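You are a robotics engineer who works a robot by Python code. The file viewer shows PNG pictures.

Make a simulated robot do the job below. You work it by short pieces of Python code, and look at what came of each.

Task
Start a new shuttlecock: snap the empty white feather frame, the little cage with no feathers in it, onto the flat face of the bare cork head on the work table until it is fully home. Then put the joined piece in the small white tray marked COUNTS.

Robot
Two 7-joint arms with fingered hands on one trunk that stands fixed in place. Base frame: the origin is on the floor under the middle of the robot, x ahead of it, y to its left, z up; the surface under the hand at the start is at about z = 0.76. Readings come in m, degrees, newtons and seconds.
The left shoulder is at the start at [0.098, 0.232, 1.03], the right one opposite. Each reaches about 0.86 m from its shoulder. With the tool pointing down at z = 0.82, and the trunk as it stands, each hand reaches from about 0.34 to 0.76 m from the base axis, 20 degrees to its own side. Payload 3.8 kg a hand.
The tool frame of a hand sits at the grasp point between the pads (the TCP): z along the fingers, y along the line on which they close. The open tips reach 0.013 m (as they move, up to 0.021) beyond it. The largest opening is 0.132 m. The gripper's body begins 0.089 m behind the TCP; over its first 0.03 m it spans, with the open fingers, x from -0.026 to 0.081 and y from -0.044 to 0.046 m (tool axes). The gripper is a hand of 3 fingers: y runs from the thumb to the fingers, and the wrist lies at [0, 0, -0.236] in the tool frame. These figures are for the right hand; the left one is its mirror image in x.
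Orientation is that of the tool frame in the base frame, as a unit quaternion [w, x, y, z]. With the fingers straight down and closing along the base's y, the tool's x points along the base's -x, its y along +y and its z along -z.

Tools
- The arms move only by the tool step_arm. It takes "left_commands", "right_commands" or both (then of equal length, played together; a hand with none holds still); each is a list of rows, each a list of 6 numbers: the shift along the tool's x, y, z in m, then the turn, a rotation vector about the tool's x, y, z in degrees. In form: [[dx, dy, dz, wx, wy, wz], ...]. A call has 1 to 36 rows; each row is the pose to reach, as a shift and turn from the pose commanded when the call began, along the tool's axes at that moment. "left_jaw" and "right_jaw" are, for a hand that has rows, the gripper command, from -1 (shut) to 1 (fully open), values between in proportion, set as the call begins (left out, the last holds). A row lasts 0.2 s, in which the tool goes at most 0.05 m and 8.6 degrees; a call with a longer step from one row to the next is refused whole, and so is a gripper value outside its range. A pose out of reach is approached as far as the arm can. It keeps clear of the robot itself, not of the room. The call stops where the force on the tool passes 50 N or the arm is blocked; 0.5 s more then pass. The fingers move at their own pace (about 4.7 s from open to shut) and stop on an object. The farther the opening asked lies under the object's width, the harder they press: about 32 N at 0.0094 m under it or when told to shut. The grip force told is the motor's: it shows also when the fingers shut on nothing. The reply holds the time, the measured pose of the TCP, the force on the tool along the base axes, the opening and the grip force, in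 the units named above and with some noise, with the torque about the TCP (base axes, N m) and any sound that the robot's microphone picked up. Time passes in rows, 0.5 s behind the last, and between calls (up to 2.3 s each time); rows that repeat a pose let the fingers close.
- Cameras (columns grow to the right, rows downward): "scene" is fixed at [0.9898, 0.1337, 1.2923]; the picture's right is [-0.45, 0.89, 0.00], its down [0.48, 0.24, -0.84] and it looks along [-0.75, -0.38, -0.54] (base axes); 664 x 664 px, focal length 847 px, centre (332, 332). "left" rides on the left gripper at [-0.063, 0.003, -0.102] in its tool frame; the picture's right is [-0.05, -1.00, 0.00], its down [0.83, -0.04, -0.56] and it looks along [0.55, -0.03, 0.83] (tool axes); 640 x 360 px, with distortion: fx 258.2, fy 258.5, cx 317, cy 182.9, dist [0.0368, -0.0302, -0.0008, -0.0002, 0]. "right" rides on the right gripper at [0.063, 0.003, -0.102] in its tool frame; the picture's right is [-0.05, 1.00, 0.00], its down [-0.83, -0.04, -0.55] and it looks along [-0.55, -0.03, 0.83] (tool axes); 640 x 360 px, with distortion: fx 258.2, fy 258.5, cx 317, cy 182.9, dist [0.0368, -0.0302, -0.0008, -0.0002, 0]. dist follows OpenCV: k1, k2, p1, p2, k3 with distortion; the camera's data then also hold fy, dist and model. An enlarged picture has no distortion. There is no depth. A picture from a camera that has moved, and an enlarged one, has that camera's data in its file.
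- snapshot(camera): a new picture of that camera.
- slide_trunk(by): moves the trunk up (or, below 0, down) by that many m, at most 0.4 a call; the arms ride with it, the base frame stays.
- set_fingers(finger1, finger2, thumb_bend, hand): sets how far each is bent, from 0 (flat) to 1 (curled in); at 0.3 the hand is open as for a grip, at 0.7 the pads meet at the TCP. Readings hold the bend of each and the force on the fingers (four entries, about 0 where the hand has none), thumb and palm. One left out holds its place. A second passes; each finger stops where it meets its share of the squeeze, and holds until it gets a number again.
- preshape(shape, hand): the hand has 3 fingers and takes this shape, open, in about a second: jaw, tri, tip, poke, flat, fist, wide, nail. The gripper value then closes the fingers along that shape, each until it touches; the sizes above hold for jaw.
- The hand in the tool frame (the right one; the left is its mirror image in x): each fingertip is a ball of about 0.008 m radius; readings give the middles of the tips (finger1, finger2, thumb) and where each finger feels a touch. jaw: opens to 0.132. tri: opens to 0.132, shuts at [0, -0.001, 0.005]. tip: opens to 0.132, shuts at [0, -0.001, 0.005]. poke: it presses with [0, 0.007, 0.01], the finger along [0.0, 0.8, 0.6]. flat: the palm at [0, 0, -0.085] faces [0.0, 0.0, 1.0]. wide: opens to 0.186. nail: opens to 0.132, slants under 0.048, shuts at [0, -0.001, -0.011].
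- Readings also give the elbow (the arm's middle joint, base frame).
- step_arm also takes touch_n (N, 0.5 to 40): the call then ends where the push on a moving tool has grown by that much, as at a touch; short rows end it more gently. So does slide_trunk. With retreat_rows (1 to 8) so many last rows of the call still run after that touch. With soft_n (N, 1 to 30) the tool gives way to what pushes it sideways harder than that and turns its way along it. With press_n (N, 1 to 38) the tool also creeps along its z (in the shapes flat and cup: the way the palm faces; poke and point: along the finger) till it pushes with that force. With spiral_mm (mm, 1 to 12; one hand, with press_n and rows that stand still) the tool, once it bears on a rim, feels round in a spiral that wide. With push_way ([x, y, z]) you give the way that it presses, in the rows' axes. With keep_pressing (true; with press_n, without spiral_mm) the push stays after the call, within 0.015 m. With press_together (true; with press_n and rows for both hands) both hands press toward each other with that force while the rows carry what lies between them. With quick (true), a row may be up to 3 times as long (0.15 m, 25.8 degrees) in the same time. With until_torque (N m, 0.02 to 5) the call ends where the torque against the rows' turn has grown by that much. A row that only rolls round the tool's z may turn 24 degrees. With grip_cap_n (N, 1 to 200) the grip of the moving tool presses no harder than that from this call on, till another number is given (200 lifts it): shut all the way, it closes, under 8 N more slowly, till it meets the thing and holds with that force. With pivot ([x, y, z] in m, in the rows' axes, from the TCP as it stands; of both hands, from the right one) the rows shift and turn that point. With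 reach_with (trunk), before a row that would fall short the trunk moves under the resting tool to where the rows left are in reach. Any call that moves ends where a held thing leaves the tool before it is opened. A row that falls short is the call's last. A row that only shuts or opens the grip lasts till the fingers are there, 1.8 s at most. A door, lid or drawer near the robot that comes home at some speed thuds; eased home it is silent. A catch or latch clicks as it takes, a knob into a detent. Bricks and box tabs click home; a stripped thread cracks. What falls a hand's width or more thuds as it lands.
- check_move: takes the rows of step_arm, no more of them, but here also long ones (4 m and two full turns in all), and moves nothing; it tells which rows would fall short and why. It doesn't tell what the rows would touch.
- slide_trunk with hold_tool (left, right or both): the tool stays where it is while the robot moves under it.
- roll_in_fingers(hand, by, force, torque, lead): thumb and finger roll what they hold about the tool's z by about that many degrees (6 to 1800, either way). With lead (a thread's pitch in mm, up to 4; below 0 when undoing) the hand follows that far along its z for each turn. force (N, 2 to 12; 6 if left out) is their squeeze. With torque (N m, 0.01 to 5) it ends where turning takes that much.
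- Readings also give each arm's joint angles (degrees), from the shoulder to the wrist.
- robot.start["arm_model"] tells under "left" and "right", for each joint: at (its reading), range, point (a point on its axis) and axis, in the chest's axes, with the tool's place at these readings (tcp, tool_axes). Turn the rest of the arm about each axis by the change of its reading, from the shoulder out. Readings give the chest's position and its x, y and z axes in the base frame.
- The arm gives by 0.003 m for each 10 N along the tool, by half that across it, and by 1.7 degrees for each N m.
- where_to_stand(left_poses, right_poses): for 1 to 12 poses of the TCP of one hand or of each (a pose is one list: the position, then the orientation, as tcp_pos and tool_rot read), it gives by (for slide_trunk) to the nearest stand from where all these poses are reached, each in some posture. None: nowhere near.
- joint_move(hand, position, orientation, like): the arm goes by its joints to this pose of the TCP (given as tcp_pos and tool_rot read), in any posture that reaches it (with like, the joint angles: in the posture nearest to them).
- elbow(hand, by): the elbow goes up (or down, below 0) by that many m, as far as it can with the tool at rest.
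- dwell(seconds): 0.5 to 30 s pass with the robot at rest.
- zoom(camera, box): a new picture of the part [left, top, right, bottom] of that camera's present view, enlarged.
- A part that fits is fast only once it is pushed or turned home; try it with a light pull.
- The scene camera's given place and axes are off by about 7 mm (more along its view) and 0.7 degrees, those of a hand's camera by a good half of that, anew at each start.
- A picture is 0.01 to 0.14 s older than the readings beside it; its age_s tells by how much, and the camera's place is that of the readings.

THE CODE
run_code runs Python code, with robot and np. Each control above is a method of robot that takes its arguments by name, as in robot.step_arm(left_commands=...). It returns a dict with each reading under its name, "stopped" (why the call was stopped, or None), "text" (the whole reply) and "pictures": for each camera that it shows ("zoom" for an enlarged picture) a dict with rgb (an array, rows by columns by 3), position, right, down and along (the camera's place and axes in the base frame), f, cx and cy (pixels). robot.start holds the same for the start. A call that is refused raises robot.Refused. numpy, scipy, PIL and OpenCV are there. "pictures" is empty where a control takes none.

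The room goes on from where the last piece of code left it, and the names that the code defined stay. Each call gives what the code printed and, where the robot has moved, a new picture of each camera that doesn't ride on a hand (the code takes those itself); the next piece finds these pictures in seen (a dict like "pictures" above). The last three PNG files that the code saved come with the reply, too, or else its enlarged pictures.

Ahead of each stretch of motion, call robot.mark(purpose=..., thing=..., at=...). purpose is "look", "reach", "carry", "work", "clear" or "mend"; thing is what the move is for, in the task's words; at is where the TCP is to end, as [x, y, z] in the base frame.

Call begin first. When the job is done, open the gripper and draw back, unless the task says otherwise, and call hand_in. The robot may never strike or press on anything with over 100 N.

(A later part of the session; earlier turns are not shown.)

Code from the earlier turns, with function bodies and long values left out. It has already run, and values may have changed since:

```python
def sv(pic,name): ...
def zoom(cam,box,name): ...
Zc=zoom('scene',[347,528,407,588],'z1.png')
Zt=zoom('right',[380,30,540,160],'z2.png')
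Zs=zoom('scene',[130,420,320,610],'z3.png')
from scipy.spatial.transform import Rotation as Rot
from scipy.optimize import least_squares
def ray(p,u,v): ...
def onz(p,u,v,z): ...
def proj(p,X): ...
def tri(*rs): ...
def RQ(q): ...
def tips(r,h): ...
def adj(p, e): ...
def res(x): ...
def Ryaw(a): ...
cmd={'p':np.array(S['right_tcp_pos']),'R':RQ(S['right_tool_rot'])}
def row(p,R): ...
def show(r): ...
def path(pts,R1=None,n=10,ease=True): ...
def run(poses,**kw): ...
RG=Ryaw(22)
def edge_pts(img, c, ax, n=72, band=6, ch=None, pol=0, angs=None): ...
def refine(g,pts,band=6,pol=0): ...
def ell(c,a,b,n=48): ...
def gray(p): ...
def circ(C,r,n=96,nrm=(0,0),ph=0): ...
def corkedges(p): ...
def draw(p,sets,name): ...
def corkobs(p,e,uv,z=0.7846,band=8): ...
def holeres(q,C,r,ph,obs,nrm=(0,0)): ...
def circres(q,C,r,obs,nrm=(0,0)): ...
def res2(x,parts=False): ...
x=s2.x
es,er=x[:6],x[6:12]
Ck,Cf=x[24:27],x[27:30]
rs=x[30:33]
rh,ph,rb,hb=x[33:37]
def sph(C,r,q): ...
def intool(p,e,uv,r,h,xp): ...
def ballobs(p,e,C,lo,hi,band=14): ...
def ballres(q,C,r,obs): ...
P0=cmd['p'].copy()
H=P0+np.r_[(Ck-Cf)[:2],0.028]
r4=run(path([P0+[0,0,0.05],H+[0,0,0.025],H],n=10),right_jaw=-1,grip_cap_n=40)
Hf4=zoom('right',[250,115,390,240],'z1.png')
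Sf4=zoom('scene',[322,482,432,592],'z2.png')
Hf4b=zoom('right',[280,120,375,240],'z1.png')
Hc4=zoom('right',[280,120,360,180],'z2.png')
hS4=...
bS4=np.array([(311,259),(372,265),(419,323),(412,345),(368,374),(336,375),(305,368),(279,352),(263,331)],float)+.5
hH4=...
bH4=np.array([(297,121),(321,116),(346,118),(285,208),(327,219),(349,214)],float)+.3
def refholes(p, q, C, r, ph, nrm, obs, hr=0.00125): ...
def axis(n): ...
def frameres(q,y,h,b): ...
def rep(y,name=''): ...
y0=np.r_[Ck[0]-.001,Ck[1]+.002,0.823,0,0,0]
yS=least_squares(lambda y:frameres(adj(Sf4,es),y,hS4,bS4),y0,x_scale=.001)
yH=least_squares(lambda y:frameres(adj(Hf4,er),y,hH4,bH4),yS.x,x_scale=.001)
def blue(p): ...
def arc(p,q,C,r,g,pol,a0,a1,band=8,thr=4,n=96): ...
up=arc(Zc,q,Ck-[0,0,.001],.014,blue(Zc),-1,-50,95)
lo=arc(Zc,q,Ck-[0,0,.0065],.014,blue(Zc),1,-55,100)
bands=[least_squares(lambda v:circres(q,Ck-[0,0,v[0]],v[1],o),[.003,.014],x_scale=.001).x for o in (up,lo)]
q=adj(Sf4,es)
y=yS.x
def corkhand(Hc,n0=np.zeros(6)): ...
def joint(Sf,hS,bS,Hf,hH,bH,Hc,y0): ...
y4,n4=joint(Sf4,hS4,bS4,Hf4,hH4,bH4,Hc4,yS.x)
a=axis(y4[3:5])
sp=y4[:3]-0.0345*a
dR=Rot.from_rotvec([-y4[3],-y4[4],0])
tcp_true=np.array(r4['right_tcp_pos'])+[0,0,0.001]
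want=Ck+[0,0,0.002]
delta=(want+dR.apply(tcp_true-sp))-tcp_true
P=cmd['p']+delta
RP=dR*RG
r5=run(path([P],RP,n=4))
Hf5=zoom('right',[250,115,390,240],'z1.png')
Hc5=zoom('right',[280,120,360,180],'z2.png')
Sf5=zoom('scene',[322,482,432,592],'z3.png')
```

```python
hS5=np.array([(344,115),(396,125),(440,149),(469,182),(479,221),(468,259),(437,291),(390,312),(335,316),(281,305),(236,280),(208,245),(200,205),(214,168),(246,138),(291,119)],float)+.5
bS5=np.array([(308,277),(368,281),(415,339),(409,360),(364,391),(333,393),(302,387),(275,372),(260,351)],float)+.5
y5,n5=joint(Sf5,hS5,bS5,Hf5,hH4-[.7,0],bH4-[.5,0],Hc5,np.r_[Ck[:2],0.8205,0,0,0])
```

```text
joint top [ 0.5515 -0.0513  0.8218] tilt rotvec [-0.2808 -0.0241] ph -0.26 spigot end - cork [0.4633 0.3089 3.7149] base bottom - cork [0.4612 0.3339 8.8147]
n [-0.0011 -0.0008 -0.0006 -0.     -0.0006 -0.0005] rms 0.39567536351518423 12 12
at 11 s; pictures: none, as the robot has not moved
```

```python
def corkhand(Hc,n0=np.zeros(6)):
    n=n0.copy()
    for band in (14,8,3):
        q=adj(Hc,er+n);im=Hc['rgb'].astype(float);g=(im[...,2]-im[...,0])
        l=arc(Hc,q,Ck-[0,0,bands[1][0]],bands[1][1],im[...,0],1,170,275,band,3)
        u=arc(Hc,q,Ck-[0,0,bands[0][0]],bands[0][1],im[...,0],-1,175,255,band,3)
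        f=lambda n:np.r_[circres(adj(Hc,er+n),Ck-[0,0,bands[0][0]],bands[0][1],u),circres(adj(Hc,er+n),Ck-[0,0,bands[1][0]],bands[1][1],l),n[:3]/.001,n[3:]/.002]
        n=least_squares(f,n,x_scale=.001,loss='soft_l1').x
    return u,l,n
y5,n5=joint(Sf5,hS5,bS5,Hf5,hH4-[.7,0],bH4-[.5,0],Hc5,y5)
off=y5[:3]-0.0345*axis(y5[3:5])-Ck
assert np.linalg.norm(off[:2])<0.0012
P5=cmd['p'].copy()
Pc=P5-np.r_[off[:2],0]
robot.mark(purpose='work',thing='feather frame onto the cork head',at=(Pc-[0,0,off[2]+0.0051]).tolist())
poses=[(Pc-[0,0,d/1000],RP) for d in (1,2,2.8,3.5,4.1,4.7,5.3,5.9,6.5)]
r6=run(poses,touch_n=2.0)
print('\n'.join(l for l in r6['text'].split('\n') if not l.startswith('left')))
Hf6=zoom('right',[250,115,390,240],'z1.png');Hc6=zoom('right',[280,120,360,180],'z2.png')
Sf6=zoom('scene',[322,482,432,592],'z3.png')
```

```text
joint top [ 0.5515 -0.0514  0.8218] tilt rotvec [-0.3413 -0.044 ] ph -0.23 spigot end - cork [0.4452 0.2506 3.6781] base bottom - cork [0.4412 0.281  8.7778]
n [-0.0007 -0.0008 -0.0006  0.0001 -0.0041 -0.0021] rms 0.4222751766419055 22 28
time_s: 12.6
right_tcp_pos: [0.5539, -0.055, 0.7925]
right_tool_rot: [-0.009, -0.191, 0.981, 0.025]
right_force: [-0.4, -0.1, -0.8]
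right_wrist_torque: [-0.01, -0.04, -0.02]
right_opening: 0.0198
right_gripper_force: 32.0
right_shape: jaw
right_bend: [0.65, 0.65, 0.65]
right_finger forces: [17.5, 17.6, 0.0, 0.0, 29.0, 0.0]
right_fingertips: [[0.0128, 0.0178, 0.0046], [-0.0125, 0.0171, 0.0051], [-0.0006, -0.0161, 0.0026]]
right_touch: [[0.008, 0.0133, 0.0042], [-0.0079, 0.0127, 0.0037], [-0.0005, -0.0099, 0.0031]]
right_joint angles: [115.1, 46.9, -72.5, 87.4, -86.9, 89.3, 133.9]
right_elbow: [0.4132, -0.3229, 1.0228]
right joints allow a turn about the tool's z of: [40.0, -300.0]
trunk travel left (down, up): [-0.315, 0.167]
chest position: [0.0529, 0.0006, 1.0147]
chest axes: [[0.8515, 0.0, -0.5243], [0.0, 1.0, 0.0], [0.5243, 0.0, 0.8515]]
at 13 s; pictures: scene, z1.png, z2.png, z3.png
```

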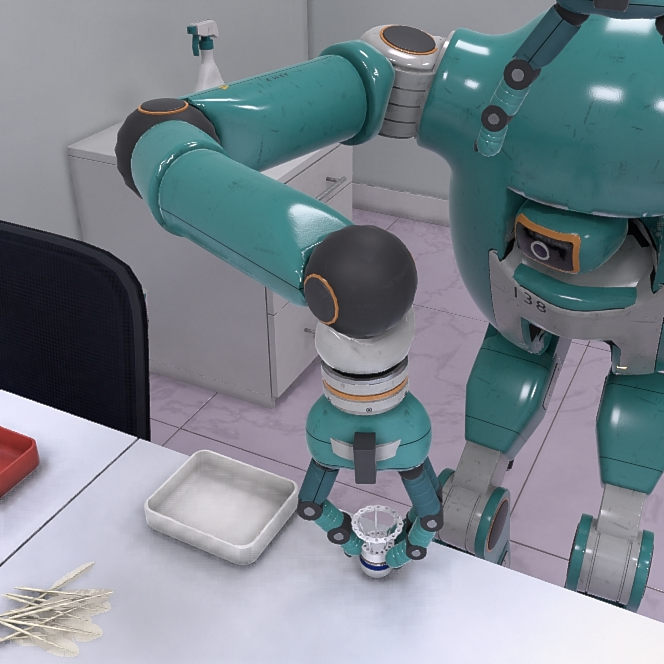

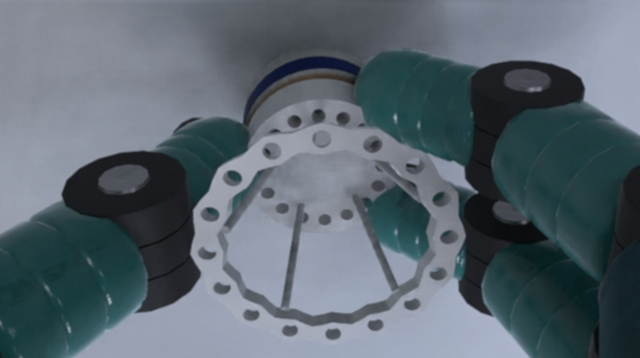

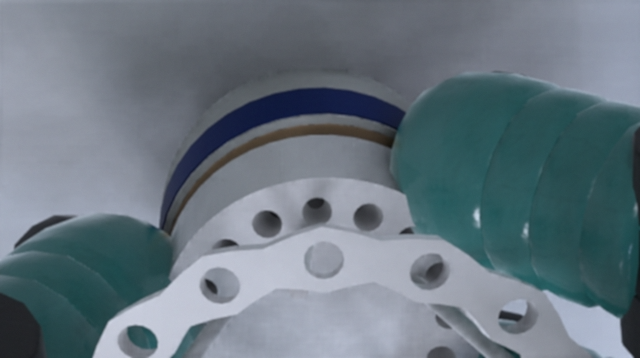

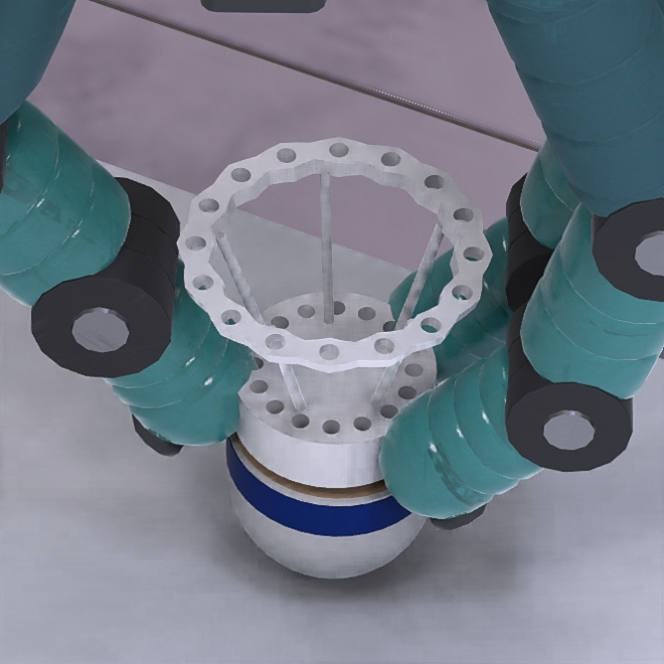

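```python
print(r6['stopped'])
hS6=np.array([(339,150),(390,159),(434,182),(463,215),(473,253),(462,292),(431,325),(384,346),(329,351),(275,342),(231,317),(203,283),(196,243),(208,205),(241,175),(286,155)],float)+.5
bS6=np.array([(306,312),(366,313),(413,371),(407,392),(362,424),(331,427),(300,421),(274,407),(258,386)],float)+.5
hH6=np.array([(322,138.5),(373,144),(415,165),(442,198),(450,236),(439,273),(413,303),(376,324),(333,334),(290,331),(251,315),(223,289),(207,254),(210,214),(233,178),(273,151)],float)+.3
bH6=np.array([(294,121),(319,116),(344,118.5),(282,208),(325,219),(347,214.5)],float)+.3
y6,n6=joint(Sf6,hS6,bS6,Hf6,hH6,bH6,Hc6,y5-[0,0,.0065,0,0,0])
Sc6=zoom('scene',[347,528,407,588],'z1.png');q=adj(Sc6,es)
draw(Sc6,[proj(q,circ(Ck-[0,0,v[0]],v[1])) for v in bands]+[sph(Ck-[0,0,0.010],0.0135,q)],'z1.png')
print((tips(r6,'right')-Ck)*1000)
```

```text
None
joint top [ 0.5512 -0.0521  0.8151] tilt rotvec [0.793  0.5153] ph -0.13 spigot end - cork [-0.15    0.1886 -3.0711] base bottom - cork [-0.1041  0.1181  2.0281]
n [-0.0006  0.0007  0.      0.0002 -0.0007 -0.    ] rms 0.44239851640125943 22 28
[[-15.8059   8.6943   5.3137]
 [  7.8918  17.5657   4.5724]
 [  9.3625 -17.7502   5.422 ]]
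at 13 s; pictures: z1.png
```

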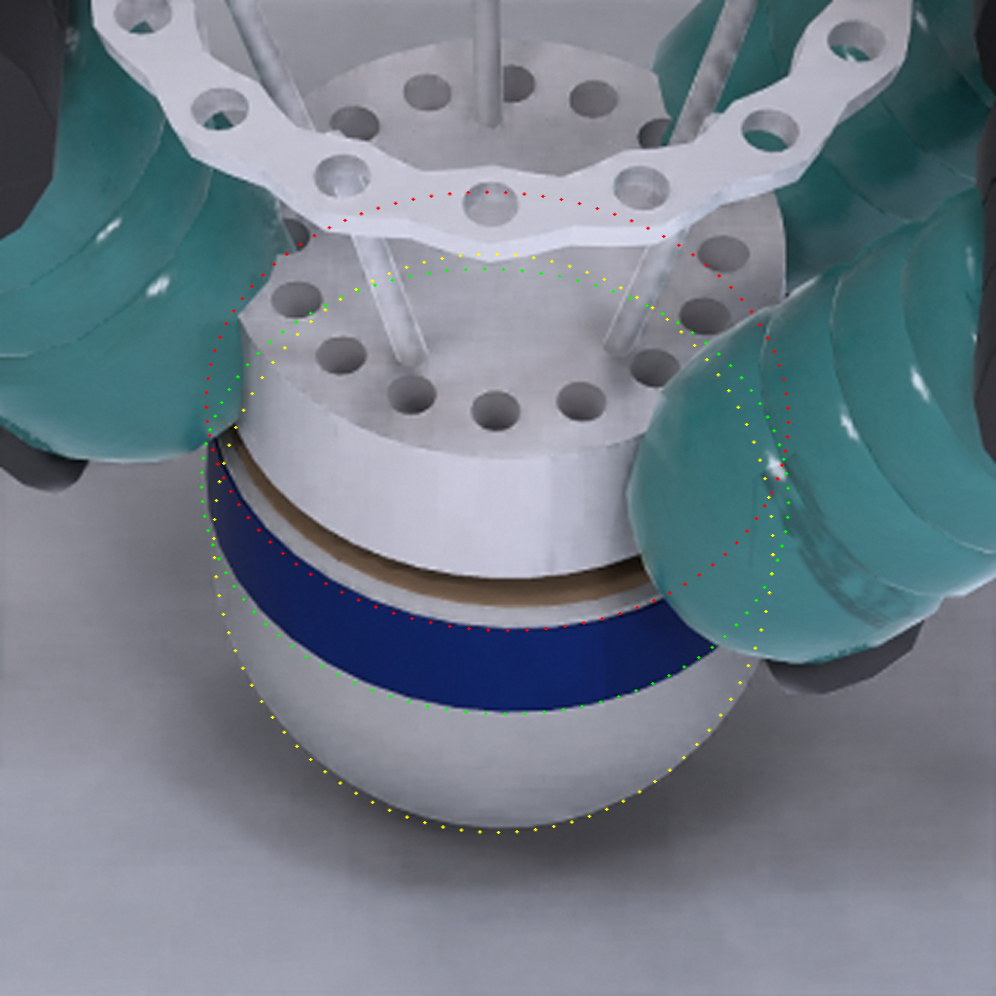

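```python
P6=cmd['p'].copy()
robot.mark(purpose='work',thing='feather frame onto the cork head',at=(P6-[0,0,0.002]).tolist())
r7=run([(P6-[0,0,d/1000],RP) for d in np.linspace(0.8,8,10)],touch_n=22)
def txt(r): print('stopped:',r['stopped']);print('\n'.join(l for l in r['text'].split('\n') if not l.startswith(('left','chest','trunk'))))
txt(r7)
Hf7=zoom('right',[250,115,390,240],'z1.png');Hc7=zoom('right',[280,120,360,180],'z2.png')
Sf7=zoom('scene',[322,482,432,592],'z3.png')
```

```text
stopped: None
time_s: 14.9
right_tcp_pos: [0.5531, -0.0537, 0.7904]
right_tool_rot: [-0.007, -0.192, 0.981, 0.029]
right_force: [0.4, 0.1, 9.7]
right_wrist_torque: [0.06, 0.02, 0.0]
right_opening: 0.0205
right_gripper_force: 31.6
right_shape: jaw
right_bend: [0.66, 0.65, 0.64]
right_finger forces: [20.4, 19.8, 0.0, 0.0, 31.8, 0.1]
right_fingertips: [[0.0117, 0.0162, 0.0039], [-0.0125, 0.0171, 0.0051], [-0.0006, -0.0161, 0.0026]]
right_touch: [[0.0077, 0.0134, 0.0042], [-0.0077, 0.0134, 0.0043], [0.0005, -0.0105, 0.003]]
right_joint angles: [114.6, 47.2, -72.5, 87.7, -87.2, 88.7, 133.8]
right_elbow: [0.4094, -0.326, 1.0203]
right joints allow a turn about the tool's z of: [40.0, -300.0]
heard: snap
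at 15 s; pictures: scene, z1.png, z2.png, z3.png
```

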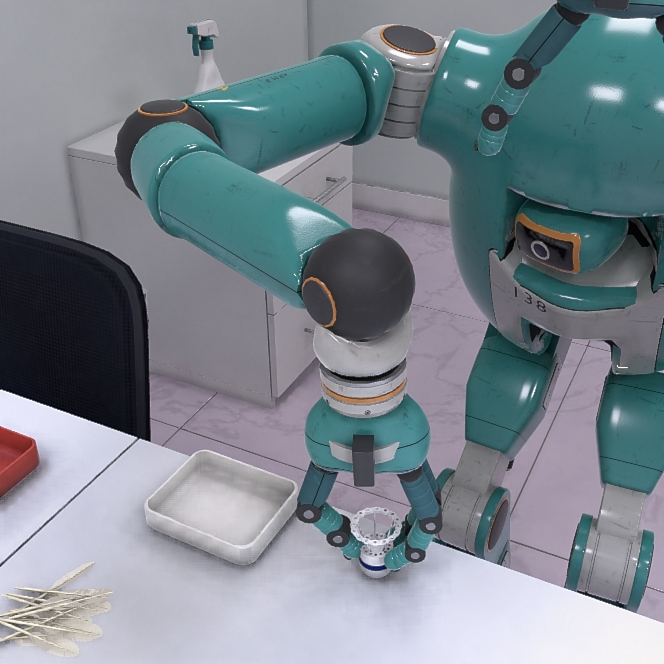

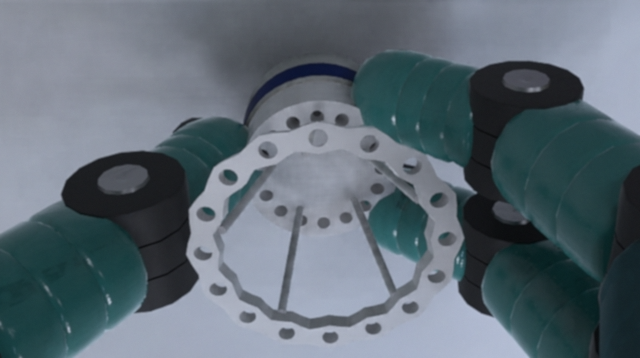

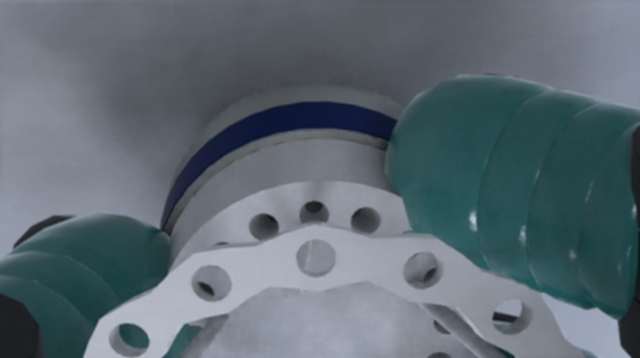

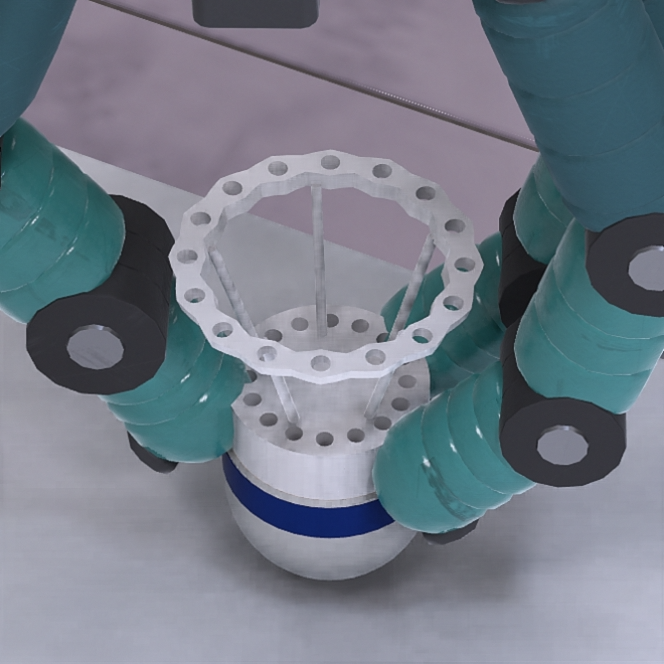

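```python
Sc7=zoom('scene',[347,528,407,588],'z1.png')
hS7=np.array([(330,162),(381,171),(425,193),(454,226),(464,264),(453,303),(422,336),(375,357),(321,363),(267,354),(222,330),(194,295),(187,256),(200,218),(232,188),(277,168)],float)+.5
bS7=np.array([(299,323),(359,325),(406,382),(400,403),(355,435),(324,439),(293,433),(268,419),(252,399)],float)+.5
hH7=np.array([(318,138),(369,144),(411,165),(438,200),(447,239),(436,276),(410,308),(373,328),(330,337),(287,334),(248,318),(218,290),(202,253),(206,214),(229,177),(268,149.5)],float)+.3
bH7=np.array([(293,122),(317,117),(342,119),(280,210),(323,222),(345,218)],float)+.3
y7,n7=joint(Sf7,hS7,bS7,Hf7,hH7,bH7,Hc7,y6-[0,0,.002,0,0,0])
qs,qt=adj(Zs,es),adj(Zt,er+x[12:18])
# tray rim: outer-edge points in both views -> rounded rectangle
os_=np.array([(330,120),(430,157),(540,198),(545,300),(490,368),(440,429),(330,432),(220,384),(100,331),(95,246),(150,188),(205,130)],float)
ot=np.array([(260,89),(340,86),(420,82),(465,160),(440,230),(250,312),(183,150),(170,240)],float)
def rres(v):
    c,s_=np.cos(v[3]),np.sin(v[3]);o=[]
    for q,pp in ((qs,os_),(qt,ot)):
        X=np.array([onz(q,u,w,v[2]) for u,w in pp])[:,:2]-v[:2];L=X@np.array([[c,-s_],[s_,c]])
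        o.append(np.max(np.abs(L)-v[4:6],1))
    return np.concatenate(o)*1000
tr=least_squares(rres,[.55,-.197,.782,0,.045,.055],x_scale=.001);print(tr.x,tr.fun)
```

```text
joint top [ 0.5515 -0.0531  0.8127] tilt rotvec [1.645  0.5334] ph -0.12 spigot end - cork [ 0.1145 -0.3245 -5.3663] base bottom - cork [ 0.162  -0.4709 -0.2688]
n [-0.0005  0.0019  0.0018  0.0136  0.0048  0.003 ] rms 0.9044542483041578 22 28
[ 0.5523 -0.1972  0.7847 -0.0169  0.045   0.0548] [ 0.8743  0.5477  0.1038  0.5007  0.4534  0.2774  0.6496 -0.1071 -1.1379 -1.0635 -0.2793  0.544  -0.5865 -0.6216 -0.3177 -0.7329 -0.4986  0.5954
  0.5822  0.2167]
at 15 s; pictures: z1.png
```

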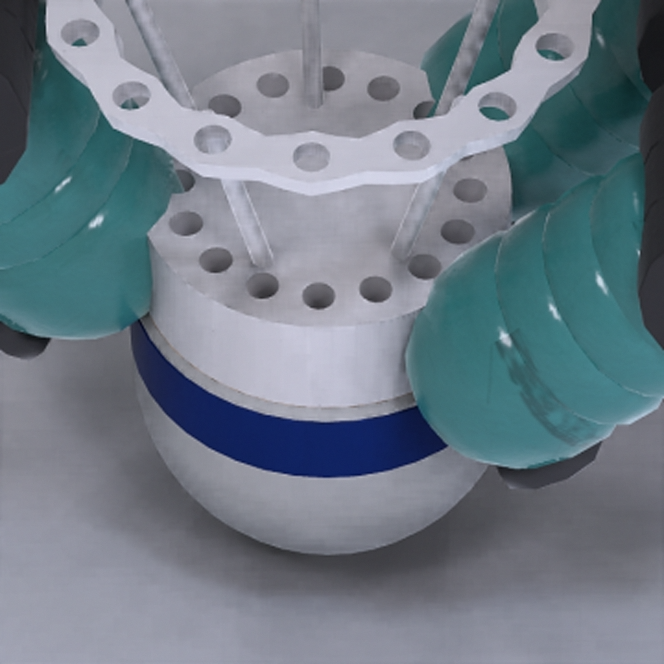

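```python
P=P6+[0,0,0.010]
robot.mark(purpose='work',thing='joined frame and cork head (light pull check)',at=P.tolist())
r8=run(path([P],n=5),right_jaw=-1,grip_cap_n=12);txt(r8)
Hc8=zoom('right',[280,120,360,180],'z2.png')
Sf8=zoom('scene',[322,482,432,592],'z3.png')
```

```text
stopped: None
time_s: 16.3
right_tcp_pos: [0.5542, -0.0552, 0.8029]
right_tool_rot: [-0.008, -0.19, 0.981, 0.026]
right_force: [0.4, -1.0, 0.6]
right_wrist_torque: [0.0, 0.01, -0.01]
right_opening: 0.0193
right_gripper_force: 12.3
right_shape: jaw
right_bend: [0.65, 0.65, 0.65]
right_finger forces: [6.9, 6.8, 0.1, 0.1, 10.5, 0.0]
right_fingertips: [[0.0117, 0.0162, 0.0039], [-0.0125, 0.0171, 0.0051], [0.0003, -0.0182, 0.0036]]
right_touch: [[0.0076, 0.0122, 0.0037], [-0.0082, 0.0132, 0.0037], [-0.0001, -0.0119, 0.0046]]
right_joint angles: [116.7, 47.6, -73.2, 87.2, -85.4, 89.3, 133.6]
right_elbow: [0.4135, -0.325, 1.0325]
right joints allow a turn about the tool's z of: [40.0, -300.0]
at 16 s; pictures: scene, z2.png, z3.png
```

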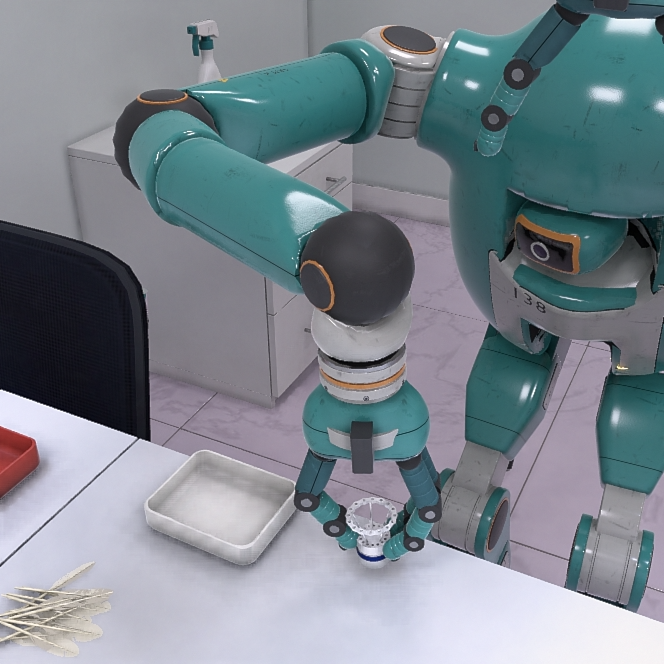

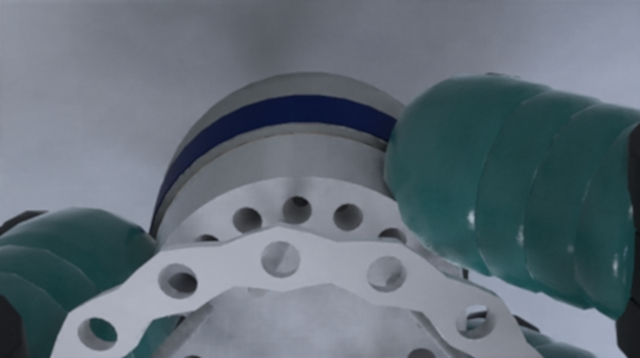

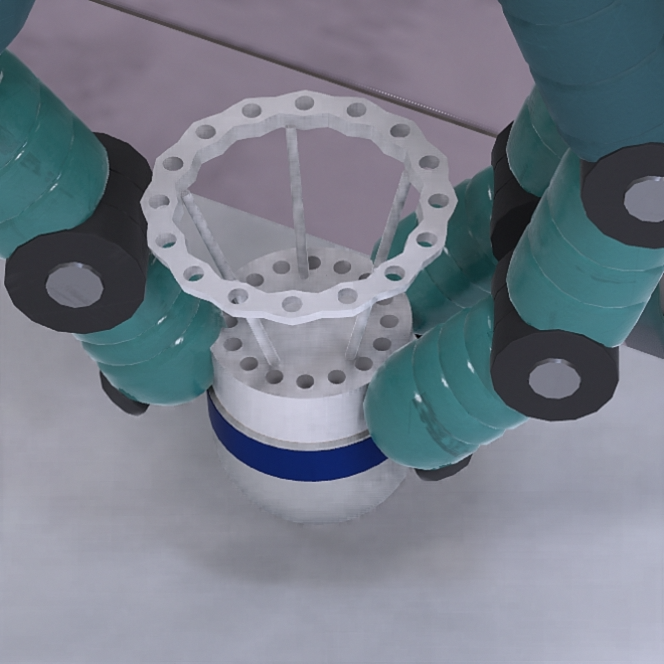

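```python
hS8=np.array([(304,103),(356,110),(400,131),(429,162),(439,200),(427,239),(394,273),(347,295),(291,303),(237,296),(194,273),(165,240),(160,201),(173,163),(205,132),(251,110)],float)+.5
bS8=np.array([(280,267),(342,267),(388,322),(382,344),(336,377),(305,381),(274,377),(249,364),(233,344)],float)+.5
o=least_squares(lambda y:frameres(adj(Sf8,es),y,hS8,bS8),y7+[0.001,-.003,.012,.05,.02,0],x_scale=.001);y8=o.x;rep(y8);print(np.std(o.fun))
assert np.std(o.fun)<1
dR=Rot.from_rotvec([-y8[3],-y8[4],0]);RT=dR*RP
ctr=y8[:3]-0.021*axis(y8[3:5])
P8=cmd['p'].copy()
T=np.r_[P8[:2]+tr.x[:2]-ctr[:2],P6[2]+0.008];print(T)
robot.mark(purpose='carry',thing='joined piece to the white COUNTS tray',at=(T-[0,0,0.007]).tolist())
ps=path([P8+[0,0,0.075],T+[0,0,0.085],T],RT,n=13)
print(np.array([p for p,_ in ps])-[0,0,P6[2]-0.7615])
r9=run(ps);show(r9)
assert r9['stopped'] is None
r10=run([(T-[0,0,d/1000],RT) for d in (2,3.5,5,6,7,8,9,10)],touch_n=1.5);txt(r10)
Hf10=zoom('right',[140,40,500,280],'z2.png')
Sf10=zoom('scene',[130,400,320,590],'z3.png')
```

```text
top [ 0.5536 -0.0562  0.8238] tilt rotvec [4.1935 1.7107] ph -0.49 spigot end - cork [ 1.5585 -1.8866  5.7627] base bottom - cork [ 1.7106 -2.2595 10.8466]
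0.4506562238909096
[ 0.5517 -0.1961  0.8013]
[[ 0.5524 -0.0537  0.775 ]
 [ 0.5524 -0.0552  0.7847]
 [ 0.5524 -0.0608  0.7984]
 [ 0.5523 -0.0731  0.8126]
 [ 0.5522 -0.0917  0.8237]
 [ 0.5521 -0.1143  0.8297]
 [ 0.552  -0.1383  0.8298]
 [ 0.5519 -0.1609  0.8237]
 [ 0.5518 -0.179   0.8119]
 [ 0.5517 -0.1901  0.7968]
 [ 0.5517 -0.1949  0.7827]
 [ 0.5517 -0.196   0.773 ]
 [ 0.5517 -0.1961  0.7695]]
t 19.4 stopped None
  tcp_pos [0.5524, -0.1967, 0.8004]
  tool_rot [0.0, -0.192, 0.981, -0.009]
  force [0.4, 0.4, -0.2]
  wrist_torque [-0.01, 0.01, 0.0]
  opening 0.0197
  gripper_force 11.9
  finger forces [6.7, 6.6, 0.1, 0.1, 10.1, 0.0]
  fingertips [[0.0117, 0.0162, 0.0039], [-0.0125, 0.0171, 0.0051], [0.0003, -0.0182, 0.0036]]
  joint angles [111.0, 66.6, -71.5, 97.3, -87.1, 90.4, 124.1]
stopped: stopped in row 5 (right hand): the force on the tool changed by as much as was asked; the commanded pose now lies on the row's line, as far along as the tool got
time_s: 20.8
right_tcp_pos: [0.5525, -0.198, 0.7961]
right_tool_rot: [0.0, -0.191, 0.982, -0.009]
right_force: [-0.2, 0.5, 0.5]
right_wrist_torque: [0.0, -0.01, 0.0]
right_opening: 0.0202
right_gripper_force: 12.1
right_shape: jaw
right_bend: [0.65, 0.65, 0.64]
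right_finger forces: [6.9, 7.3, 0.0, 0.0, 10.7, 0.0]
right_fingertips: [[0.0116, 0.0176, 0.0054], [-0.0125, 0.0171, 0.0051], [0.0002, -0.0163, 0.0041]]
right_touch: [[0.0076, 0.0124, 0.0056], [-0.0084, 0.0132, 0.004], [0.0, -0.0116, 0.0045]]
right_joint angles: [110.7, 66.7, -71.6, 97.6, -87.4, 90.0, 124.3]
right_elbow: [0.3625, -0.4258, 1.0316]
right joints allow a turn about the tool's z of: [40.0, -290.0]
stopped in row 5 (right hand): the force on the tool changed by as much as was asked; the commanded pose now lies on the row's line, as far along as the tool got
at 21 s; pictures: scene, z2.png, z3.png
```

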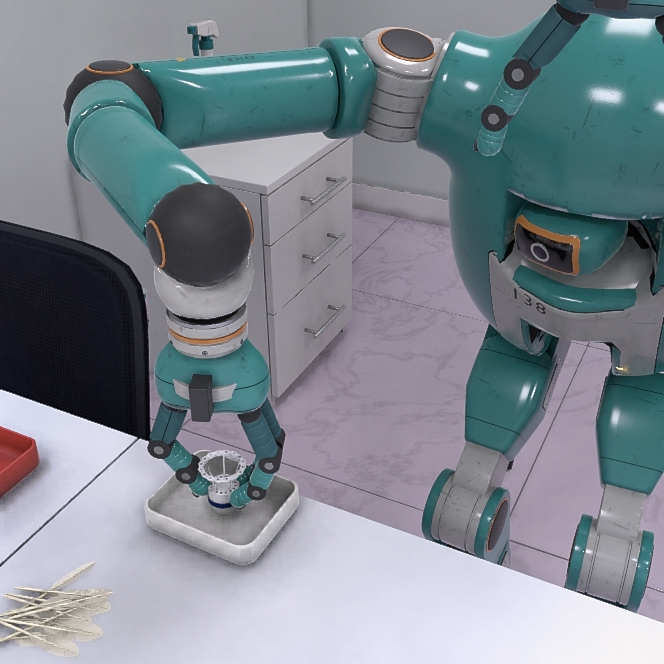

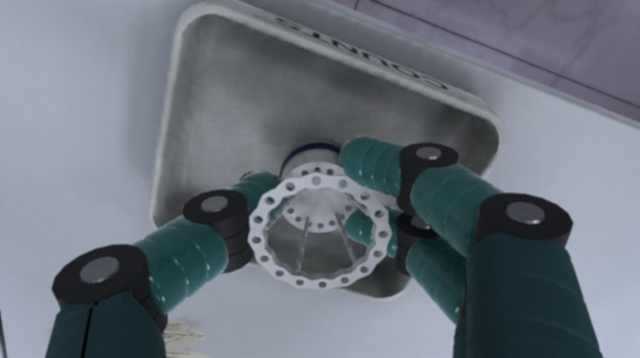

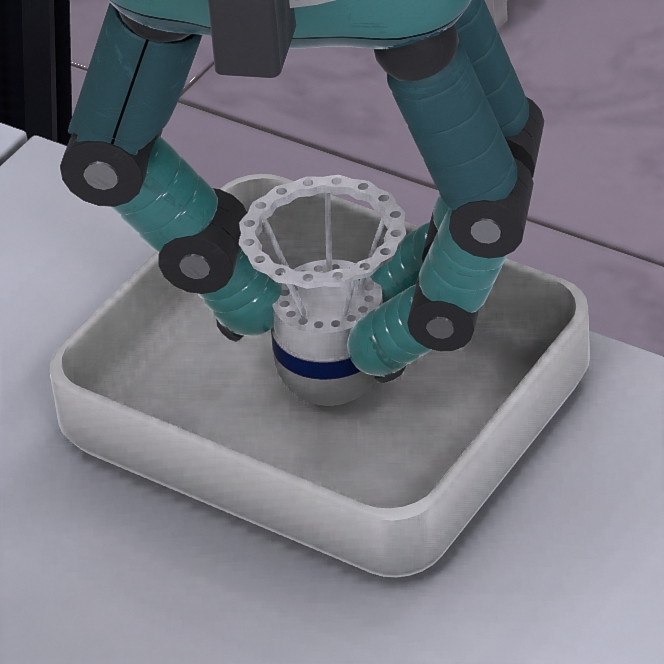

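```python
cmd['p']=T-[0,0,0.005]
robot.mark(purpose='clear',thing='joined piece in the COUNTS tray',at=[0.552,-0.197,0.90])
r11=run([(cmd['p'],RT)],right_jaw=-0.12);txt(r11)
Hf11=zoom('right',[140,40,500,280],'z2.png')
Sf11=zoom('scene',[130,400,320,590],'z3.png')
```

```text
stopped: None
time_s: 22.2
right_tcp_pos: [0.5525, -0.198, 0.7956]
right_tool_rot: [0.0, -0.191, 0.981, -0.009]
right_force: [0.1, 0.2, -0.4]
right_mean force: [-0.23, -0.08, 0.31]
right_wrist_torque: [0.01, 0.01, -0.02]
right_opening: 0.0569
right_gripper_force: 0.0
right_shape: jaw
right_bend: [0.53, 0.53, 0.53]
right_finger forces: [0.0, 0.0, 0.0, 0.0, 0.0, 0.0]
right_fingertips: [[0.0123, 0.0357, 0.0051], [-0.0116, 0.0361, 0.0052], [0.0, -0.0378, 0.0038]]
right_joint angles: [110.7, 66.7, -71.6, 97.6, -87.4, 90.0, 124.3]
right_elbow: [0.3625, -0.4258, 1.0316]
right joints allow a turn about the tool's z of: [40.0, -290.0]
at 22 s; pictures: scene, z2.png, z3.png
```

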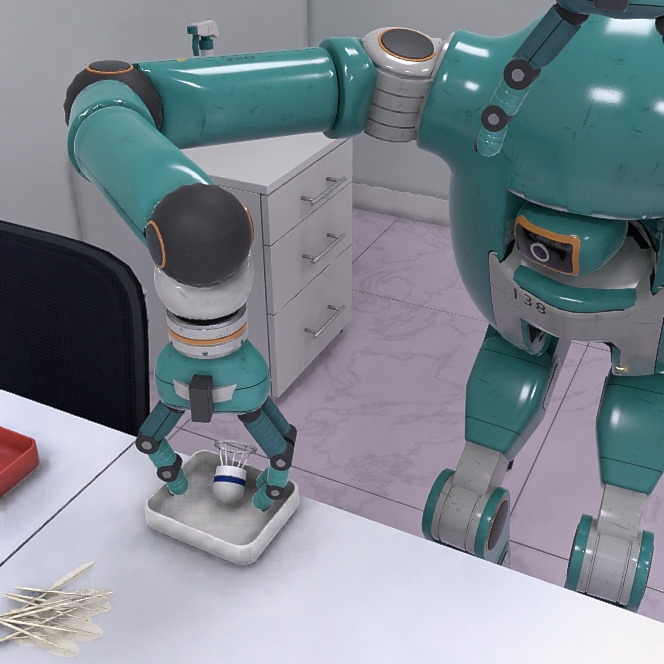

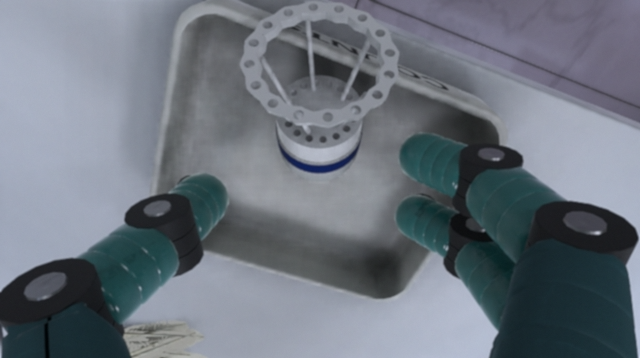

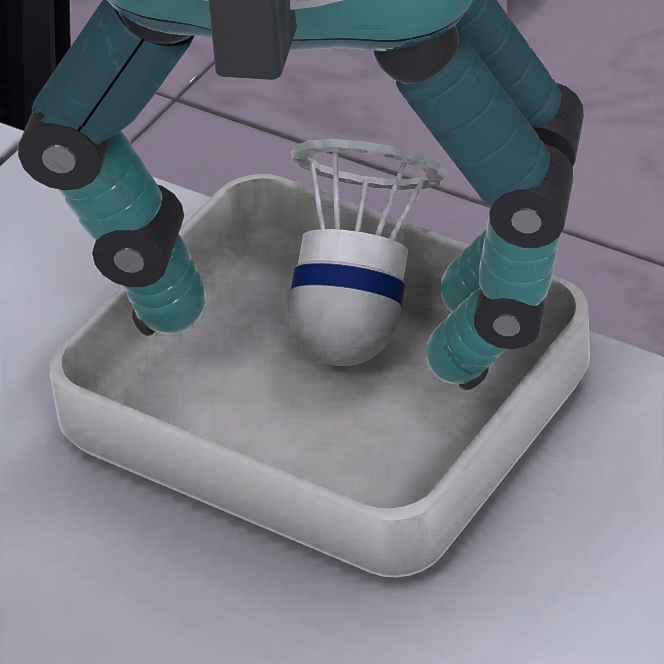

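```python
Hf12=zoom('right',[250,20,390,170],'z2.png')
Sf12=zoom('scene',[190,425,280,515],'z3.png')
print(Hf12['f'],Sf12['f'],Hf12['age_s'])
```

```text
625.0 6247.6 0.035
at 22 s; pictures: z2.png, z3.png
```

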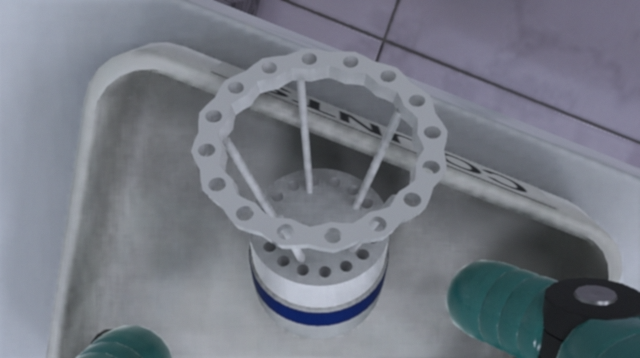

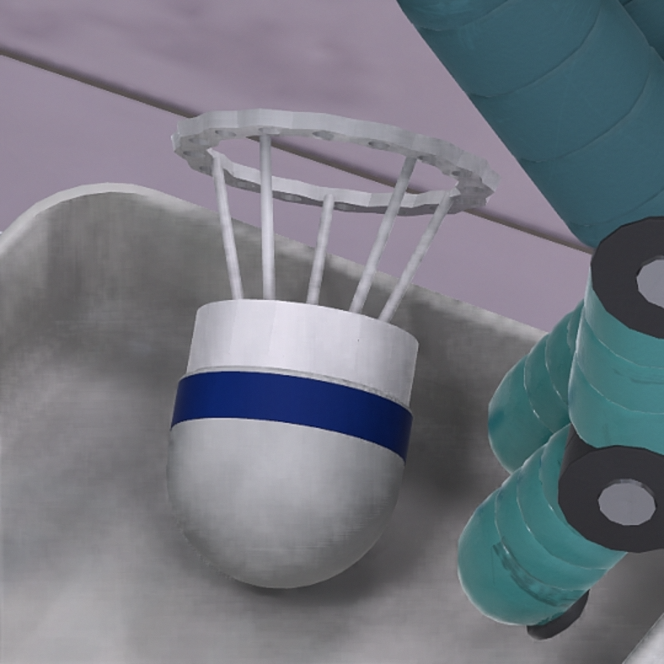

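```python
hH12=np.array([(309,59),(351,62),(388,76),(417,101),(432,132),(431,167),(412,199),(378,224),(333,235),(286,231),(244,213),(217,184),(206,150),(214,116),(237,88),(270,68)],float)+.3
bH12=np.array([(269,247),(283,261),(303,270),(325,272),(346,267),(363,255)],float)+.3
def fitlean(Hf,h,b,Sf,ringuv,sphuv,y0):
    best=None
    for ph0 in np.radians([0,7,15]):
        def f(v):
            y,n=v[:6],v[6:];q=adj(Sf,es)
            return np.r_[frameres(adj(Hf,er+n),y,h,b),(proj(q,y[:3]-.0015*axis(y[3:5]))[0]-ringuv)/3,(proj(q,y[:3]-.0394*axis(y[3:5]))[0]-sphuv)/3,n[:3]/.001,n[3:]/.002]
        o=least_squares(f,np.r_[y0[:5],ph0,np.zeros(6)],x_scale=.001)
        if best is None or o.cost<best.cost:best=o
    return best.x[:6],np.std(best.fun)
c0=tri(ray(adj(Hf12,er),319,142),ray(adj(Sf12,es),336,155))[0]
y12,sd=fitlean(Hf12,hH12,bH12,Sf12,(335,162),(285,470),np.r_[c0,.3,-.85])
def summary(y):
    a=axis(y[3:5]);ring=circ(y[:3],.0203,96,y[3:5]);low=circ(y[:3]-.003*a,.0193,96,y[3:5])
    print('top',y[:3],'axis',a,'tilt',np.degrees(np.arccos(a[2])),'dome centre',y[:3]-.0394*a)
    print('ring min',ring.min(0),'max',ring.max(0),'lowest',low[np.argmin(low[:,2])])
print(sd);summary(y12);print('tray rim x',tr.x[0]-tr.x[4],tr.x[0]+tr.x[4],'y',tr.x[1]-tr.x[5],tr.x[1]+tr.x[5],'z',tr.x[2])
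```

```text
0.3742044684395815
top [ 0.5073 -0.2104  0.8016] axis [-0.7833 -0.2558  0.5666] tilt 55.48349527168426 dome centre [ 0.5381 -0.2003  0.7793]
ring min [ 0.4947 -0.23    0.7849] max [ 0.5199 -0.1908  0.8183] lowest [ 0.4993 -0.2132  0.784 ]
tray rim x 0.5072323407452219 0.5972773217414622 y -0.2519588683964601 -0.14245818356772064 z 0.7846685364650257
at 22 s; pictures: none, as the robot has not moved
```

```python
a=axis(y12[3:5]);D=y12[:3]-.0394*a
ah=np.r_[a[:2],0]/np.linalg.norm(a[:2]);yv=np.cross([0,0,-1.],ah)
def Rincl(deg):
    xx=ah*np.cos(np.radians(deg))+np.array([0,0,1.])*np.sin(np.radians(deg));return Rot.from_matrix(np.stack([xx,yv,np.cross(xx,yv)],1))
inc=np.degrees(np.arcsin(a[2]));print(inc,yv)
u=-Rincl(inc).apply([0,0,1.])
mid=D+0.004*a+0.002*u
for dg in (inc,30,25):
    Rm=Rincl(dg);M=mid-Rm.apply([0,0,0.0045])
    print(dg,M,robot.check_move(right_commands=[row(p,R) for p,R in path([M],Rm,n=8)])['text'])
q=adj(Sf12,es);T11=tips(r11,'right')
draw(Sf12,[sph(t,0.008,q) for t in T11]+[sph(D,.0135,q)],'z1.png')
print(cmd['p'],r11['right_tcp_pos'])
```

```text
34.51650472831573 [-0.3104  0.9506  0.    ]
34.51650472831573 [ 0.5385 -0.2002  0.7869] every row is in reach
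right fingertips at the last pose, as now bent (base frame): [[0.516, -0.171, 0.789], [0.535, -0.165, 0.775], [0.549, -0.238, 0.783]]
30 [ 0.5382 -0.2003  0.7871] every row is in reach
right fingertips at the last pose, as now bent (base frame): [[0.515, -0.171, 0.788], [0.535, -0.164, 0.776], [0.549, -0.238, 0.783]]
25 [ 0.5379 -0.2004  0.7873] every row is in reach
right fingertips at the last pose, as now bent (base frame): [[0.515, -0.171, 0.787], [0.536, -0.164, 0.777], [0.549, -0.238, 0.783]]
[ 0.5517 -0.1961  0.7963] [0.5525, -0.198, 0.7956]
at 22 s; pictures: scene, z1.png
```

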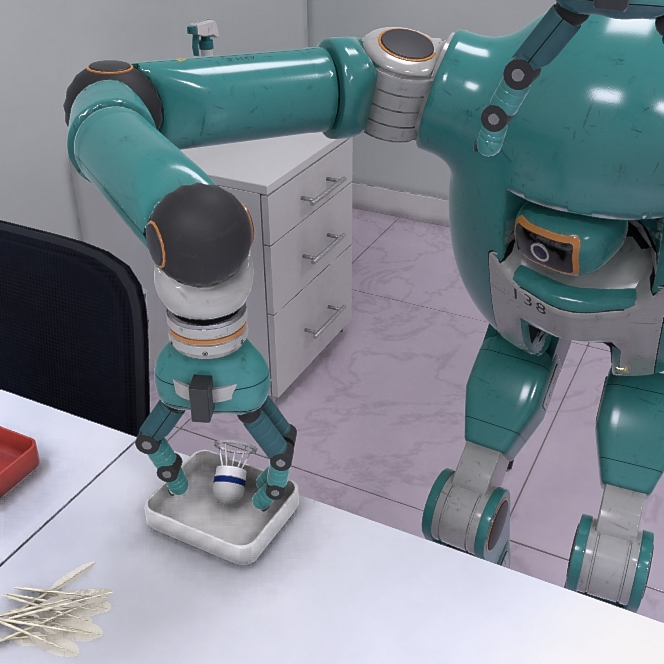

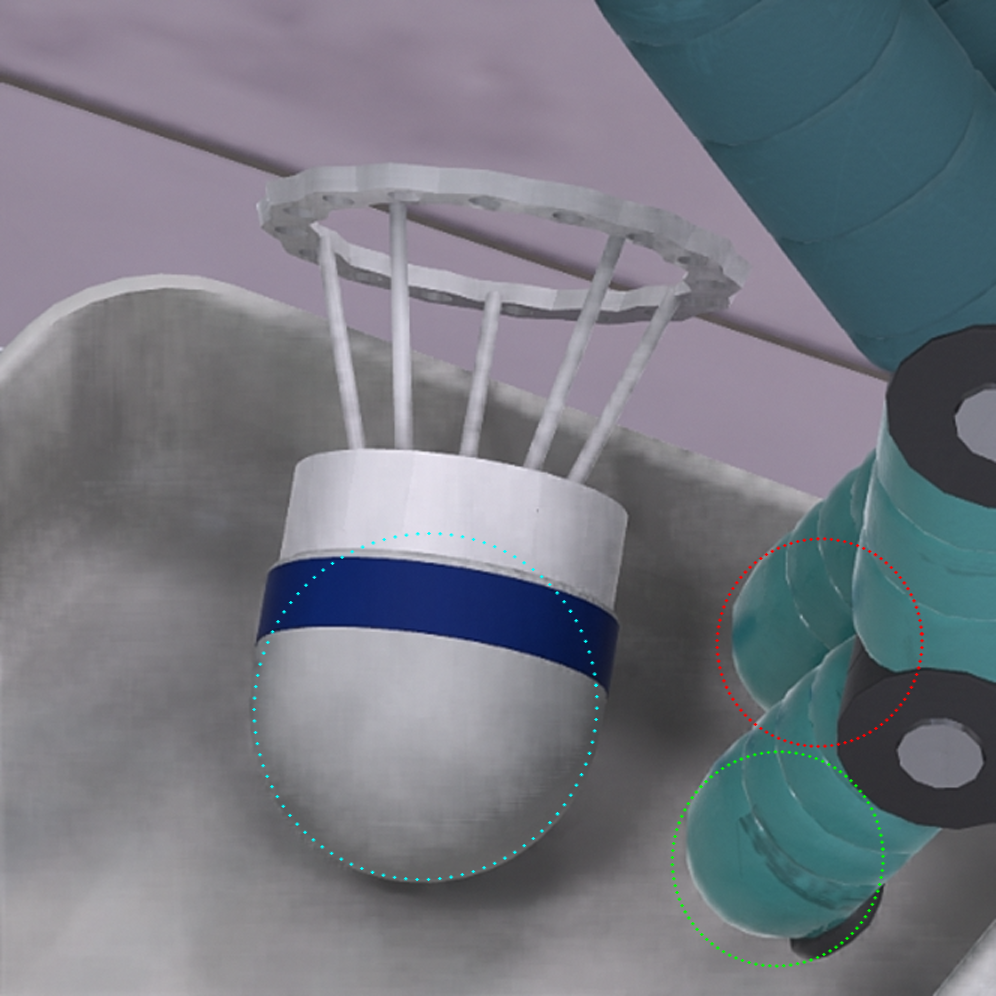

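```python
Rm=Rincl(33);M=mid-Rm.apply([0,0,0.0045])+[0.001,0,0]
robot.mark(purpose='mend',thing='joined piece leaning over the tray rim',at=M.tolist())
r13=run(path([M],Rm,n=8),right_jaw=-0.36);txt(r13)
Hf13=zoom('right',[210,70,430,250],'z2.png')
Sf13=zoom('scene',[130,400,320,590],'z3.png')
```

```text
stopped: None
time_s: 24.1
right_tcp_pos: [0.5401, -0.2016, 0.7859]
right_tool_rot: [-0.281, -0.15, 0.947, -0.043]
right_force: [-0.1, 0.3, 0.2]
right_wrist_torque: [0.03, 0.01, -0.01]
right_opening: 0.0424
right_gripper_force: 0.1
right_shape: jaw
right_bend: [0.57, 0.58, 0.57]
right_finger forces: [0.1, 0.1, 0.0, 0.1, 0.0, 0.0]
right_fingertips: [[0.0119, 0.0289, 0.0054], [-0.0122, 0.029, 0.0049], [0.0, -0.0305, 0.0053]]
right_joint angles: [118.9, 46.7, -89.9, 59.5, -67.8, 110.5, 110.8]
right_elbow: [0.4122, -0.3192, 1.0323]
right joints allow a turn about the tool's z of: [60.0, -280.0]
at 24 s; pictures: scene, z2.png, z3.png
```

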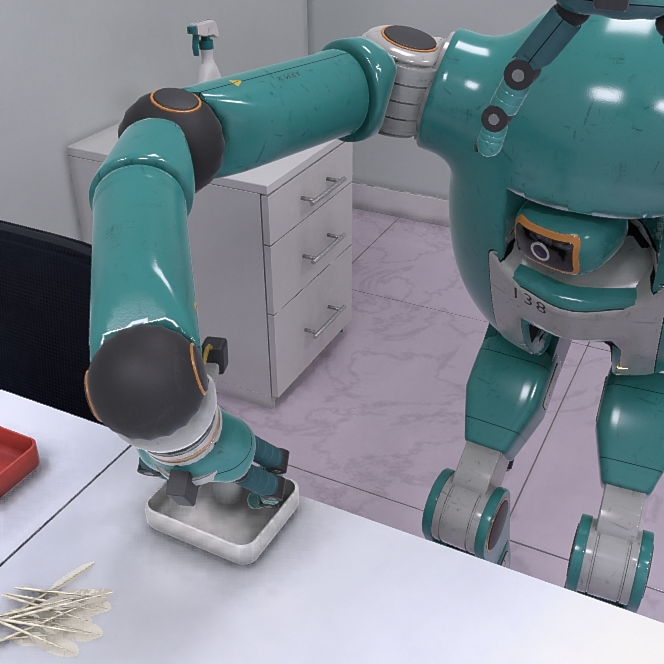

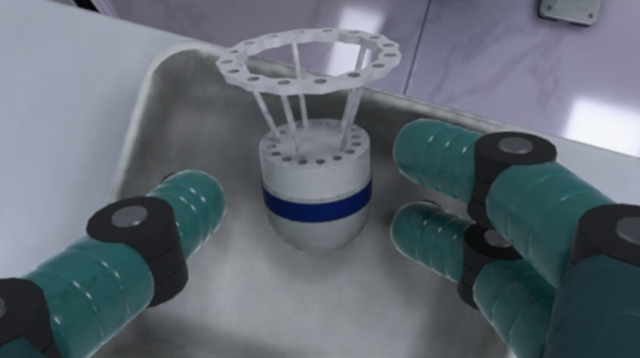

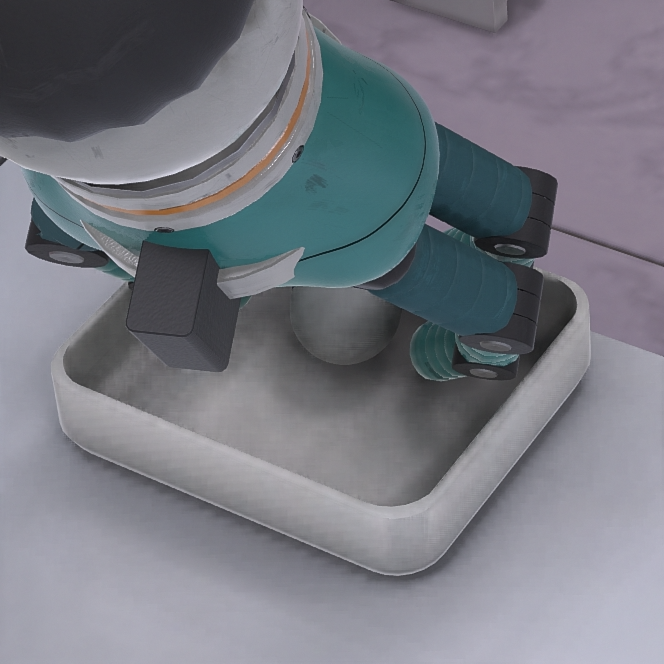

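```python
M2=M+0.0015*yv
robot.mark(purpose='mend',thing='joined piece leaning over the tray rim',at=M2.tolist())
r14=run([(M2,Rm)]*5,right_jaw=-1,grip_cap_n=9);txt(r14)
Hf14=zoom('right',[210,70,430,250],'z2.png')
Sf14=zoom('scene',[130,400,320,590],'z3.png')
```

```text
stopped: None
time_s: 25.6
right_tcp_pos: [0.5406, -0.2002, 0.7865]
right_tool_rot: [-0.28, -0.149, 0.948, -0.043]
right_force: [0.0, 0.8, -0.4]
right_mean force: [-0.13, 0.11, 0.23]
right_wrist_torque: [0.02, -0.01, -0.03]
right_opening: 0.0216
right_gripper_force: 6.1
right_shape: jaw
right_bend: [0.63, 0.63, 0.64]
right_finger forces: [2.9, 1.3, 0.0, 0.0, 4.4, 0.0]
right_fingertips: [[0.0118, 0.019, 0.0055], [-0.0123, 0.019, 0.0051], [-0.0003, -0.019, 0.004]]
right_touch: [[0.0095, 0.0137, 0.0061], [-0.0095, 0.0131, 0.0068], [-0.0005, -0.0129, 0.006]]
right_joint angles: [119.9, 46.6, -91.9, 59.4, -66.5, 109.6, 110.5]
right_elbow: [0.413, -0.3169, 1.0365]
right joints allow a turn about the tool's z of: [60.0, -280.0]
at 26 s; pictures: scene, z2.png, z3.png
```

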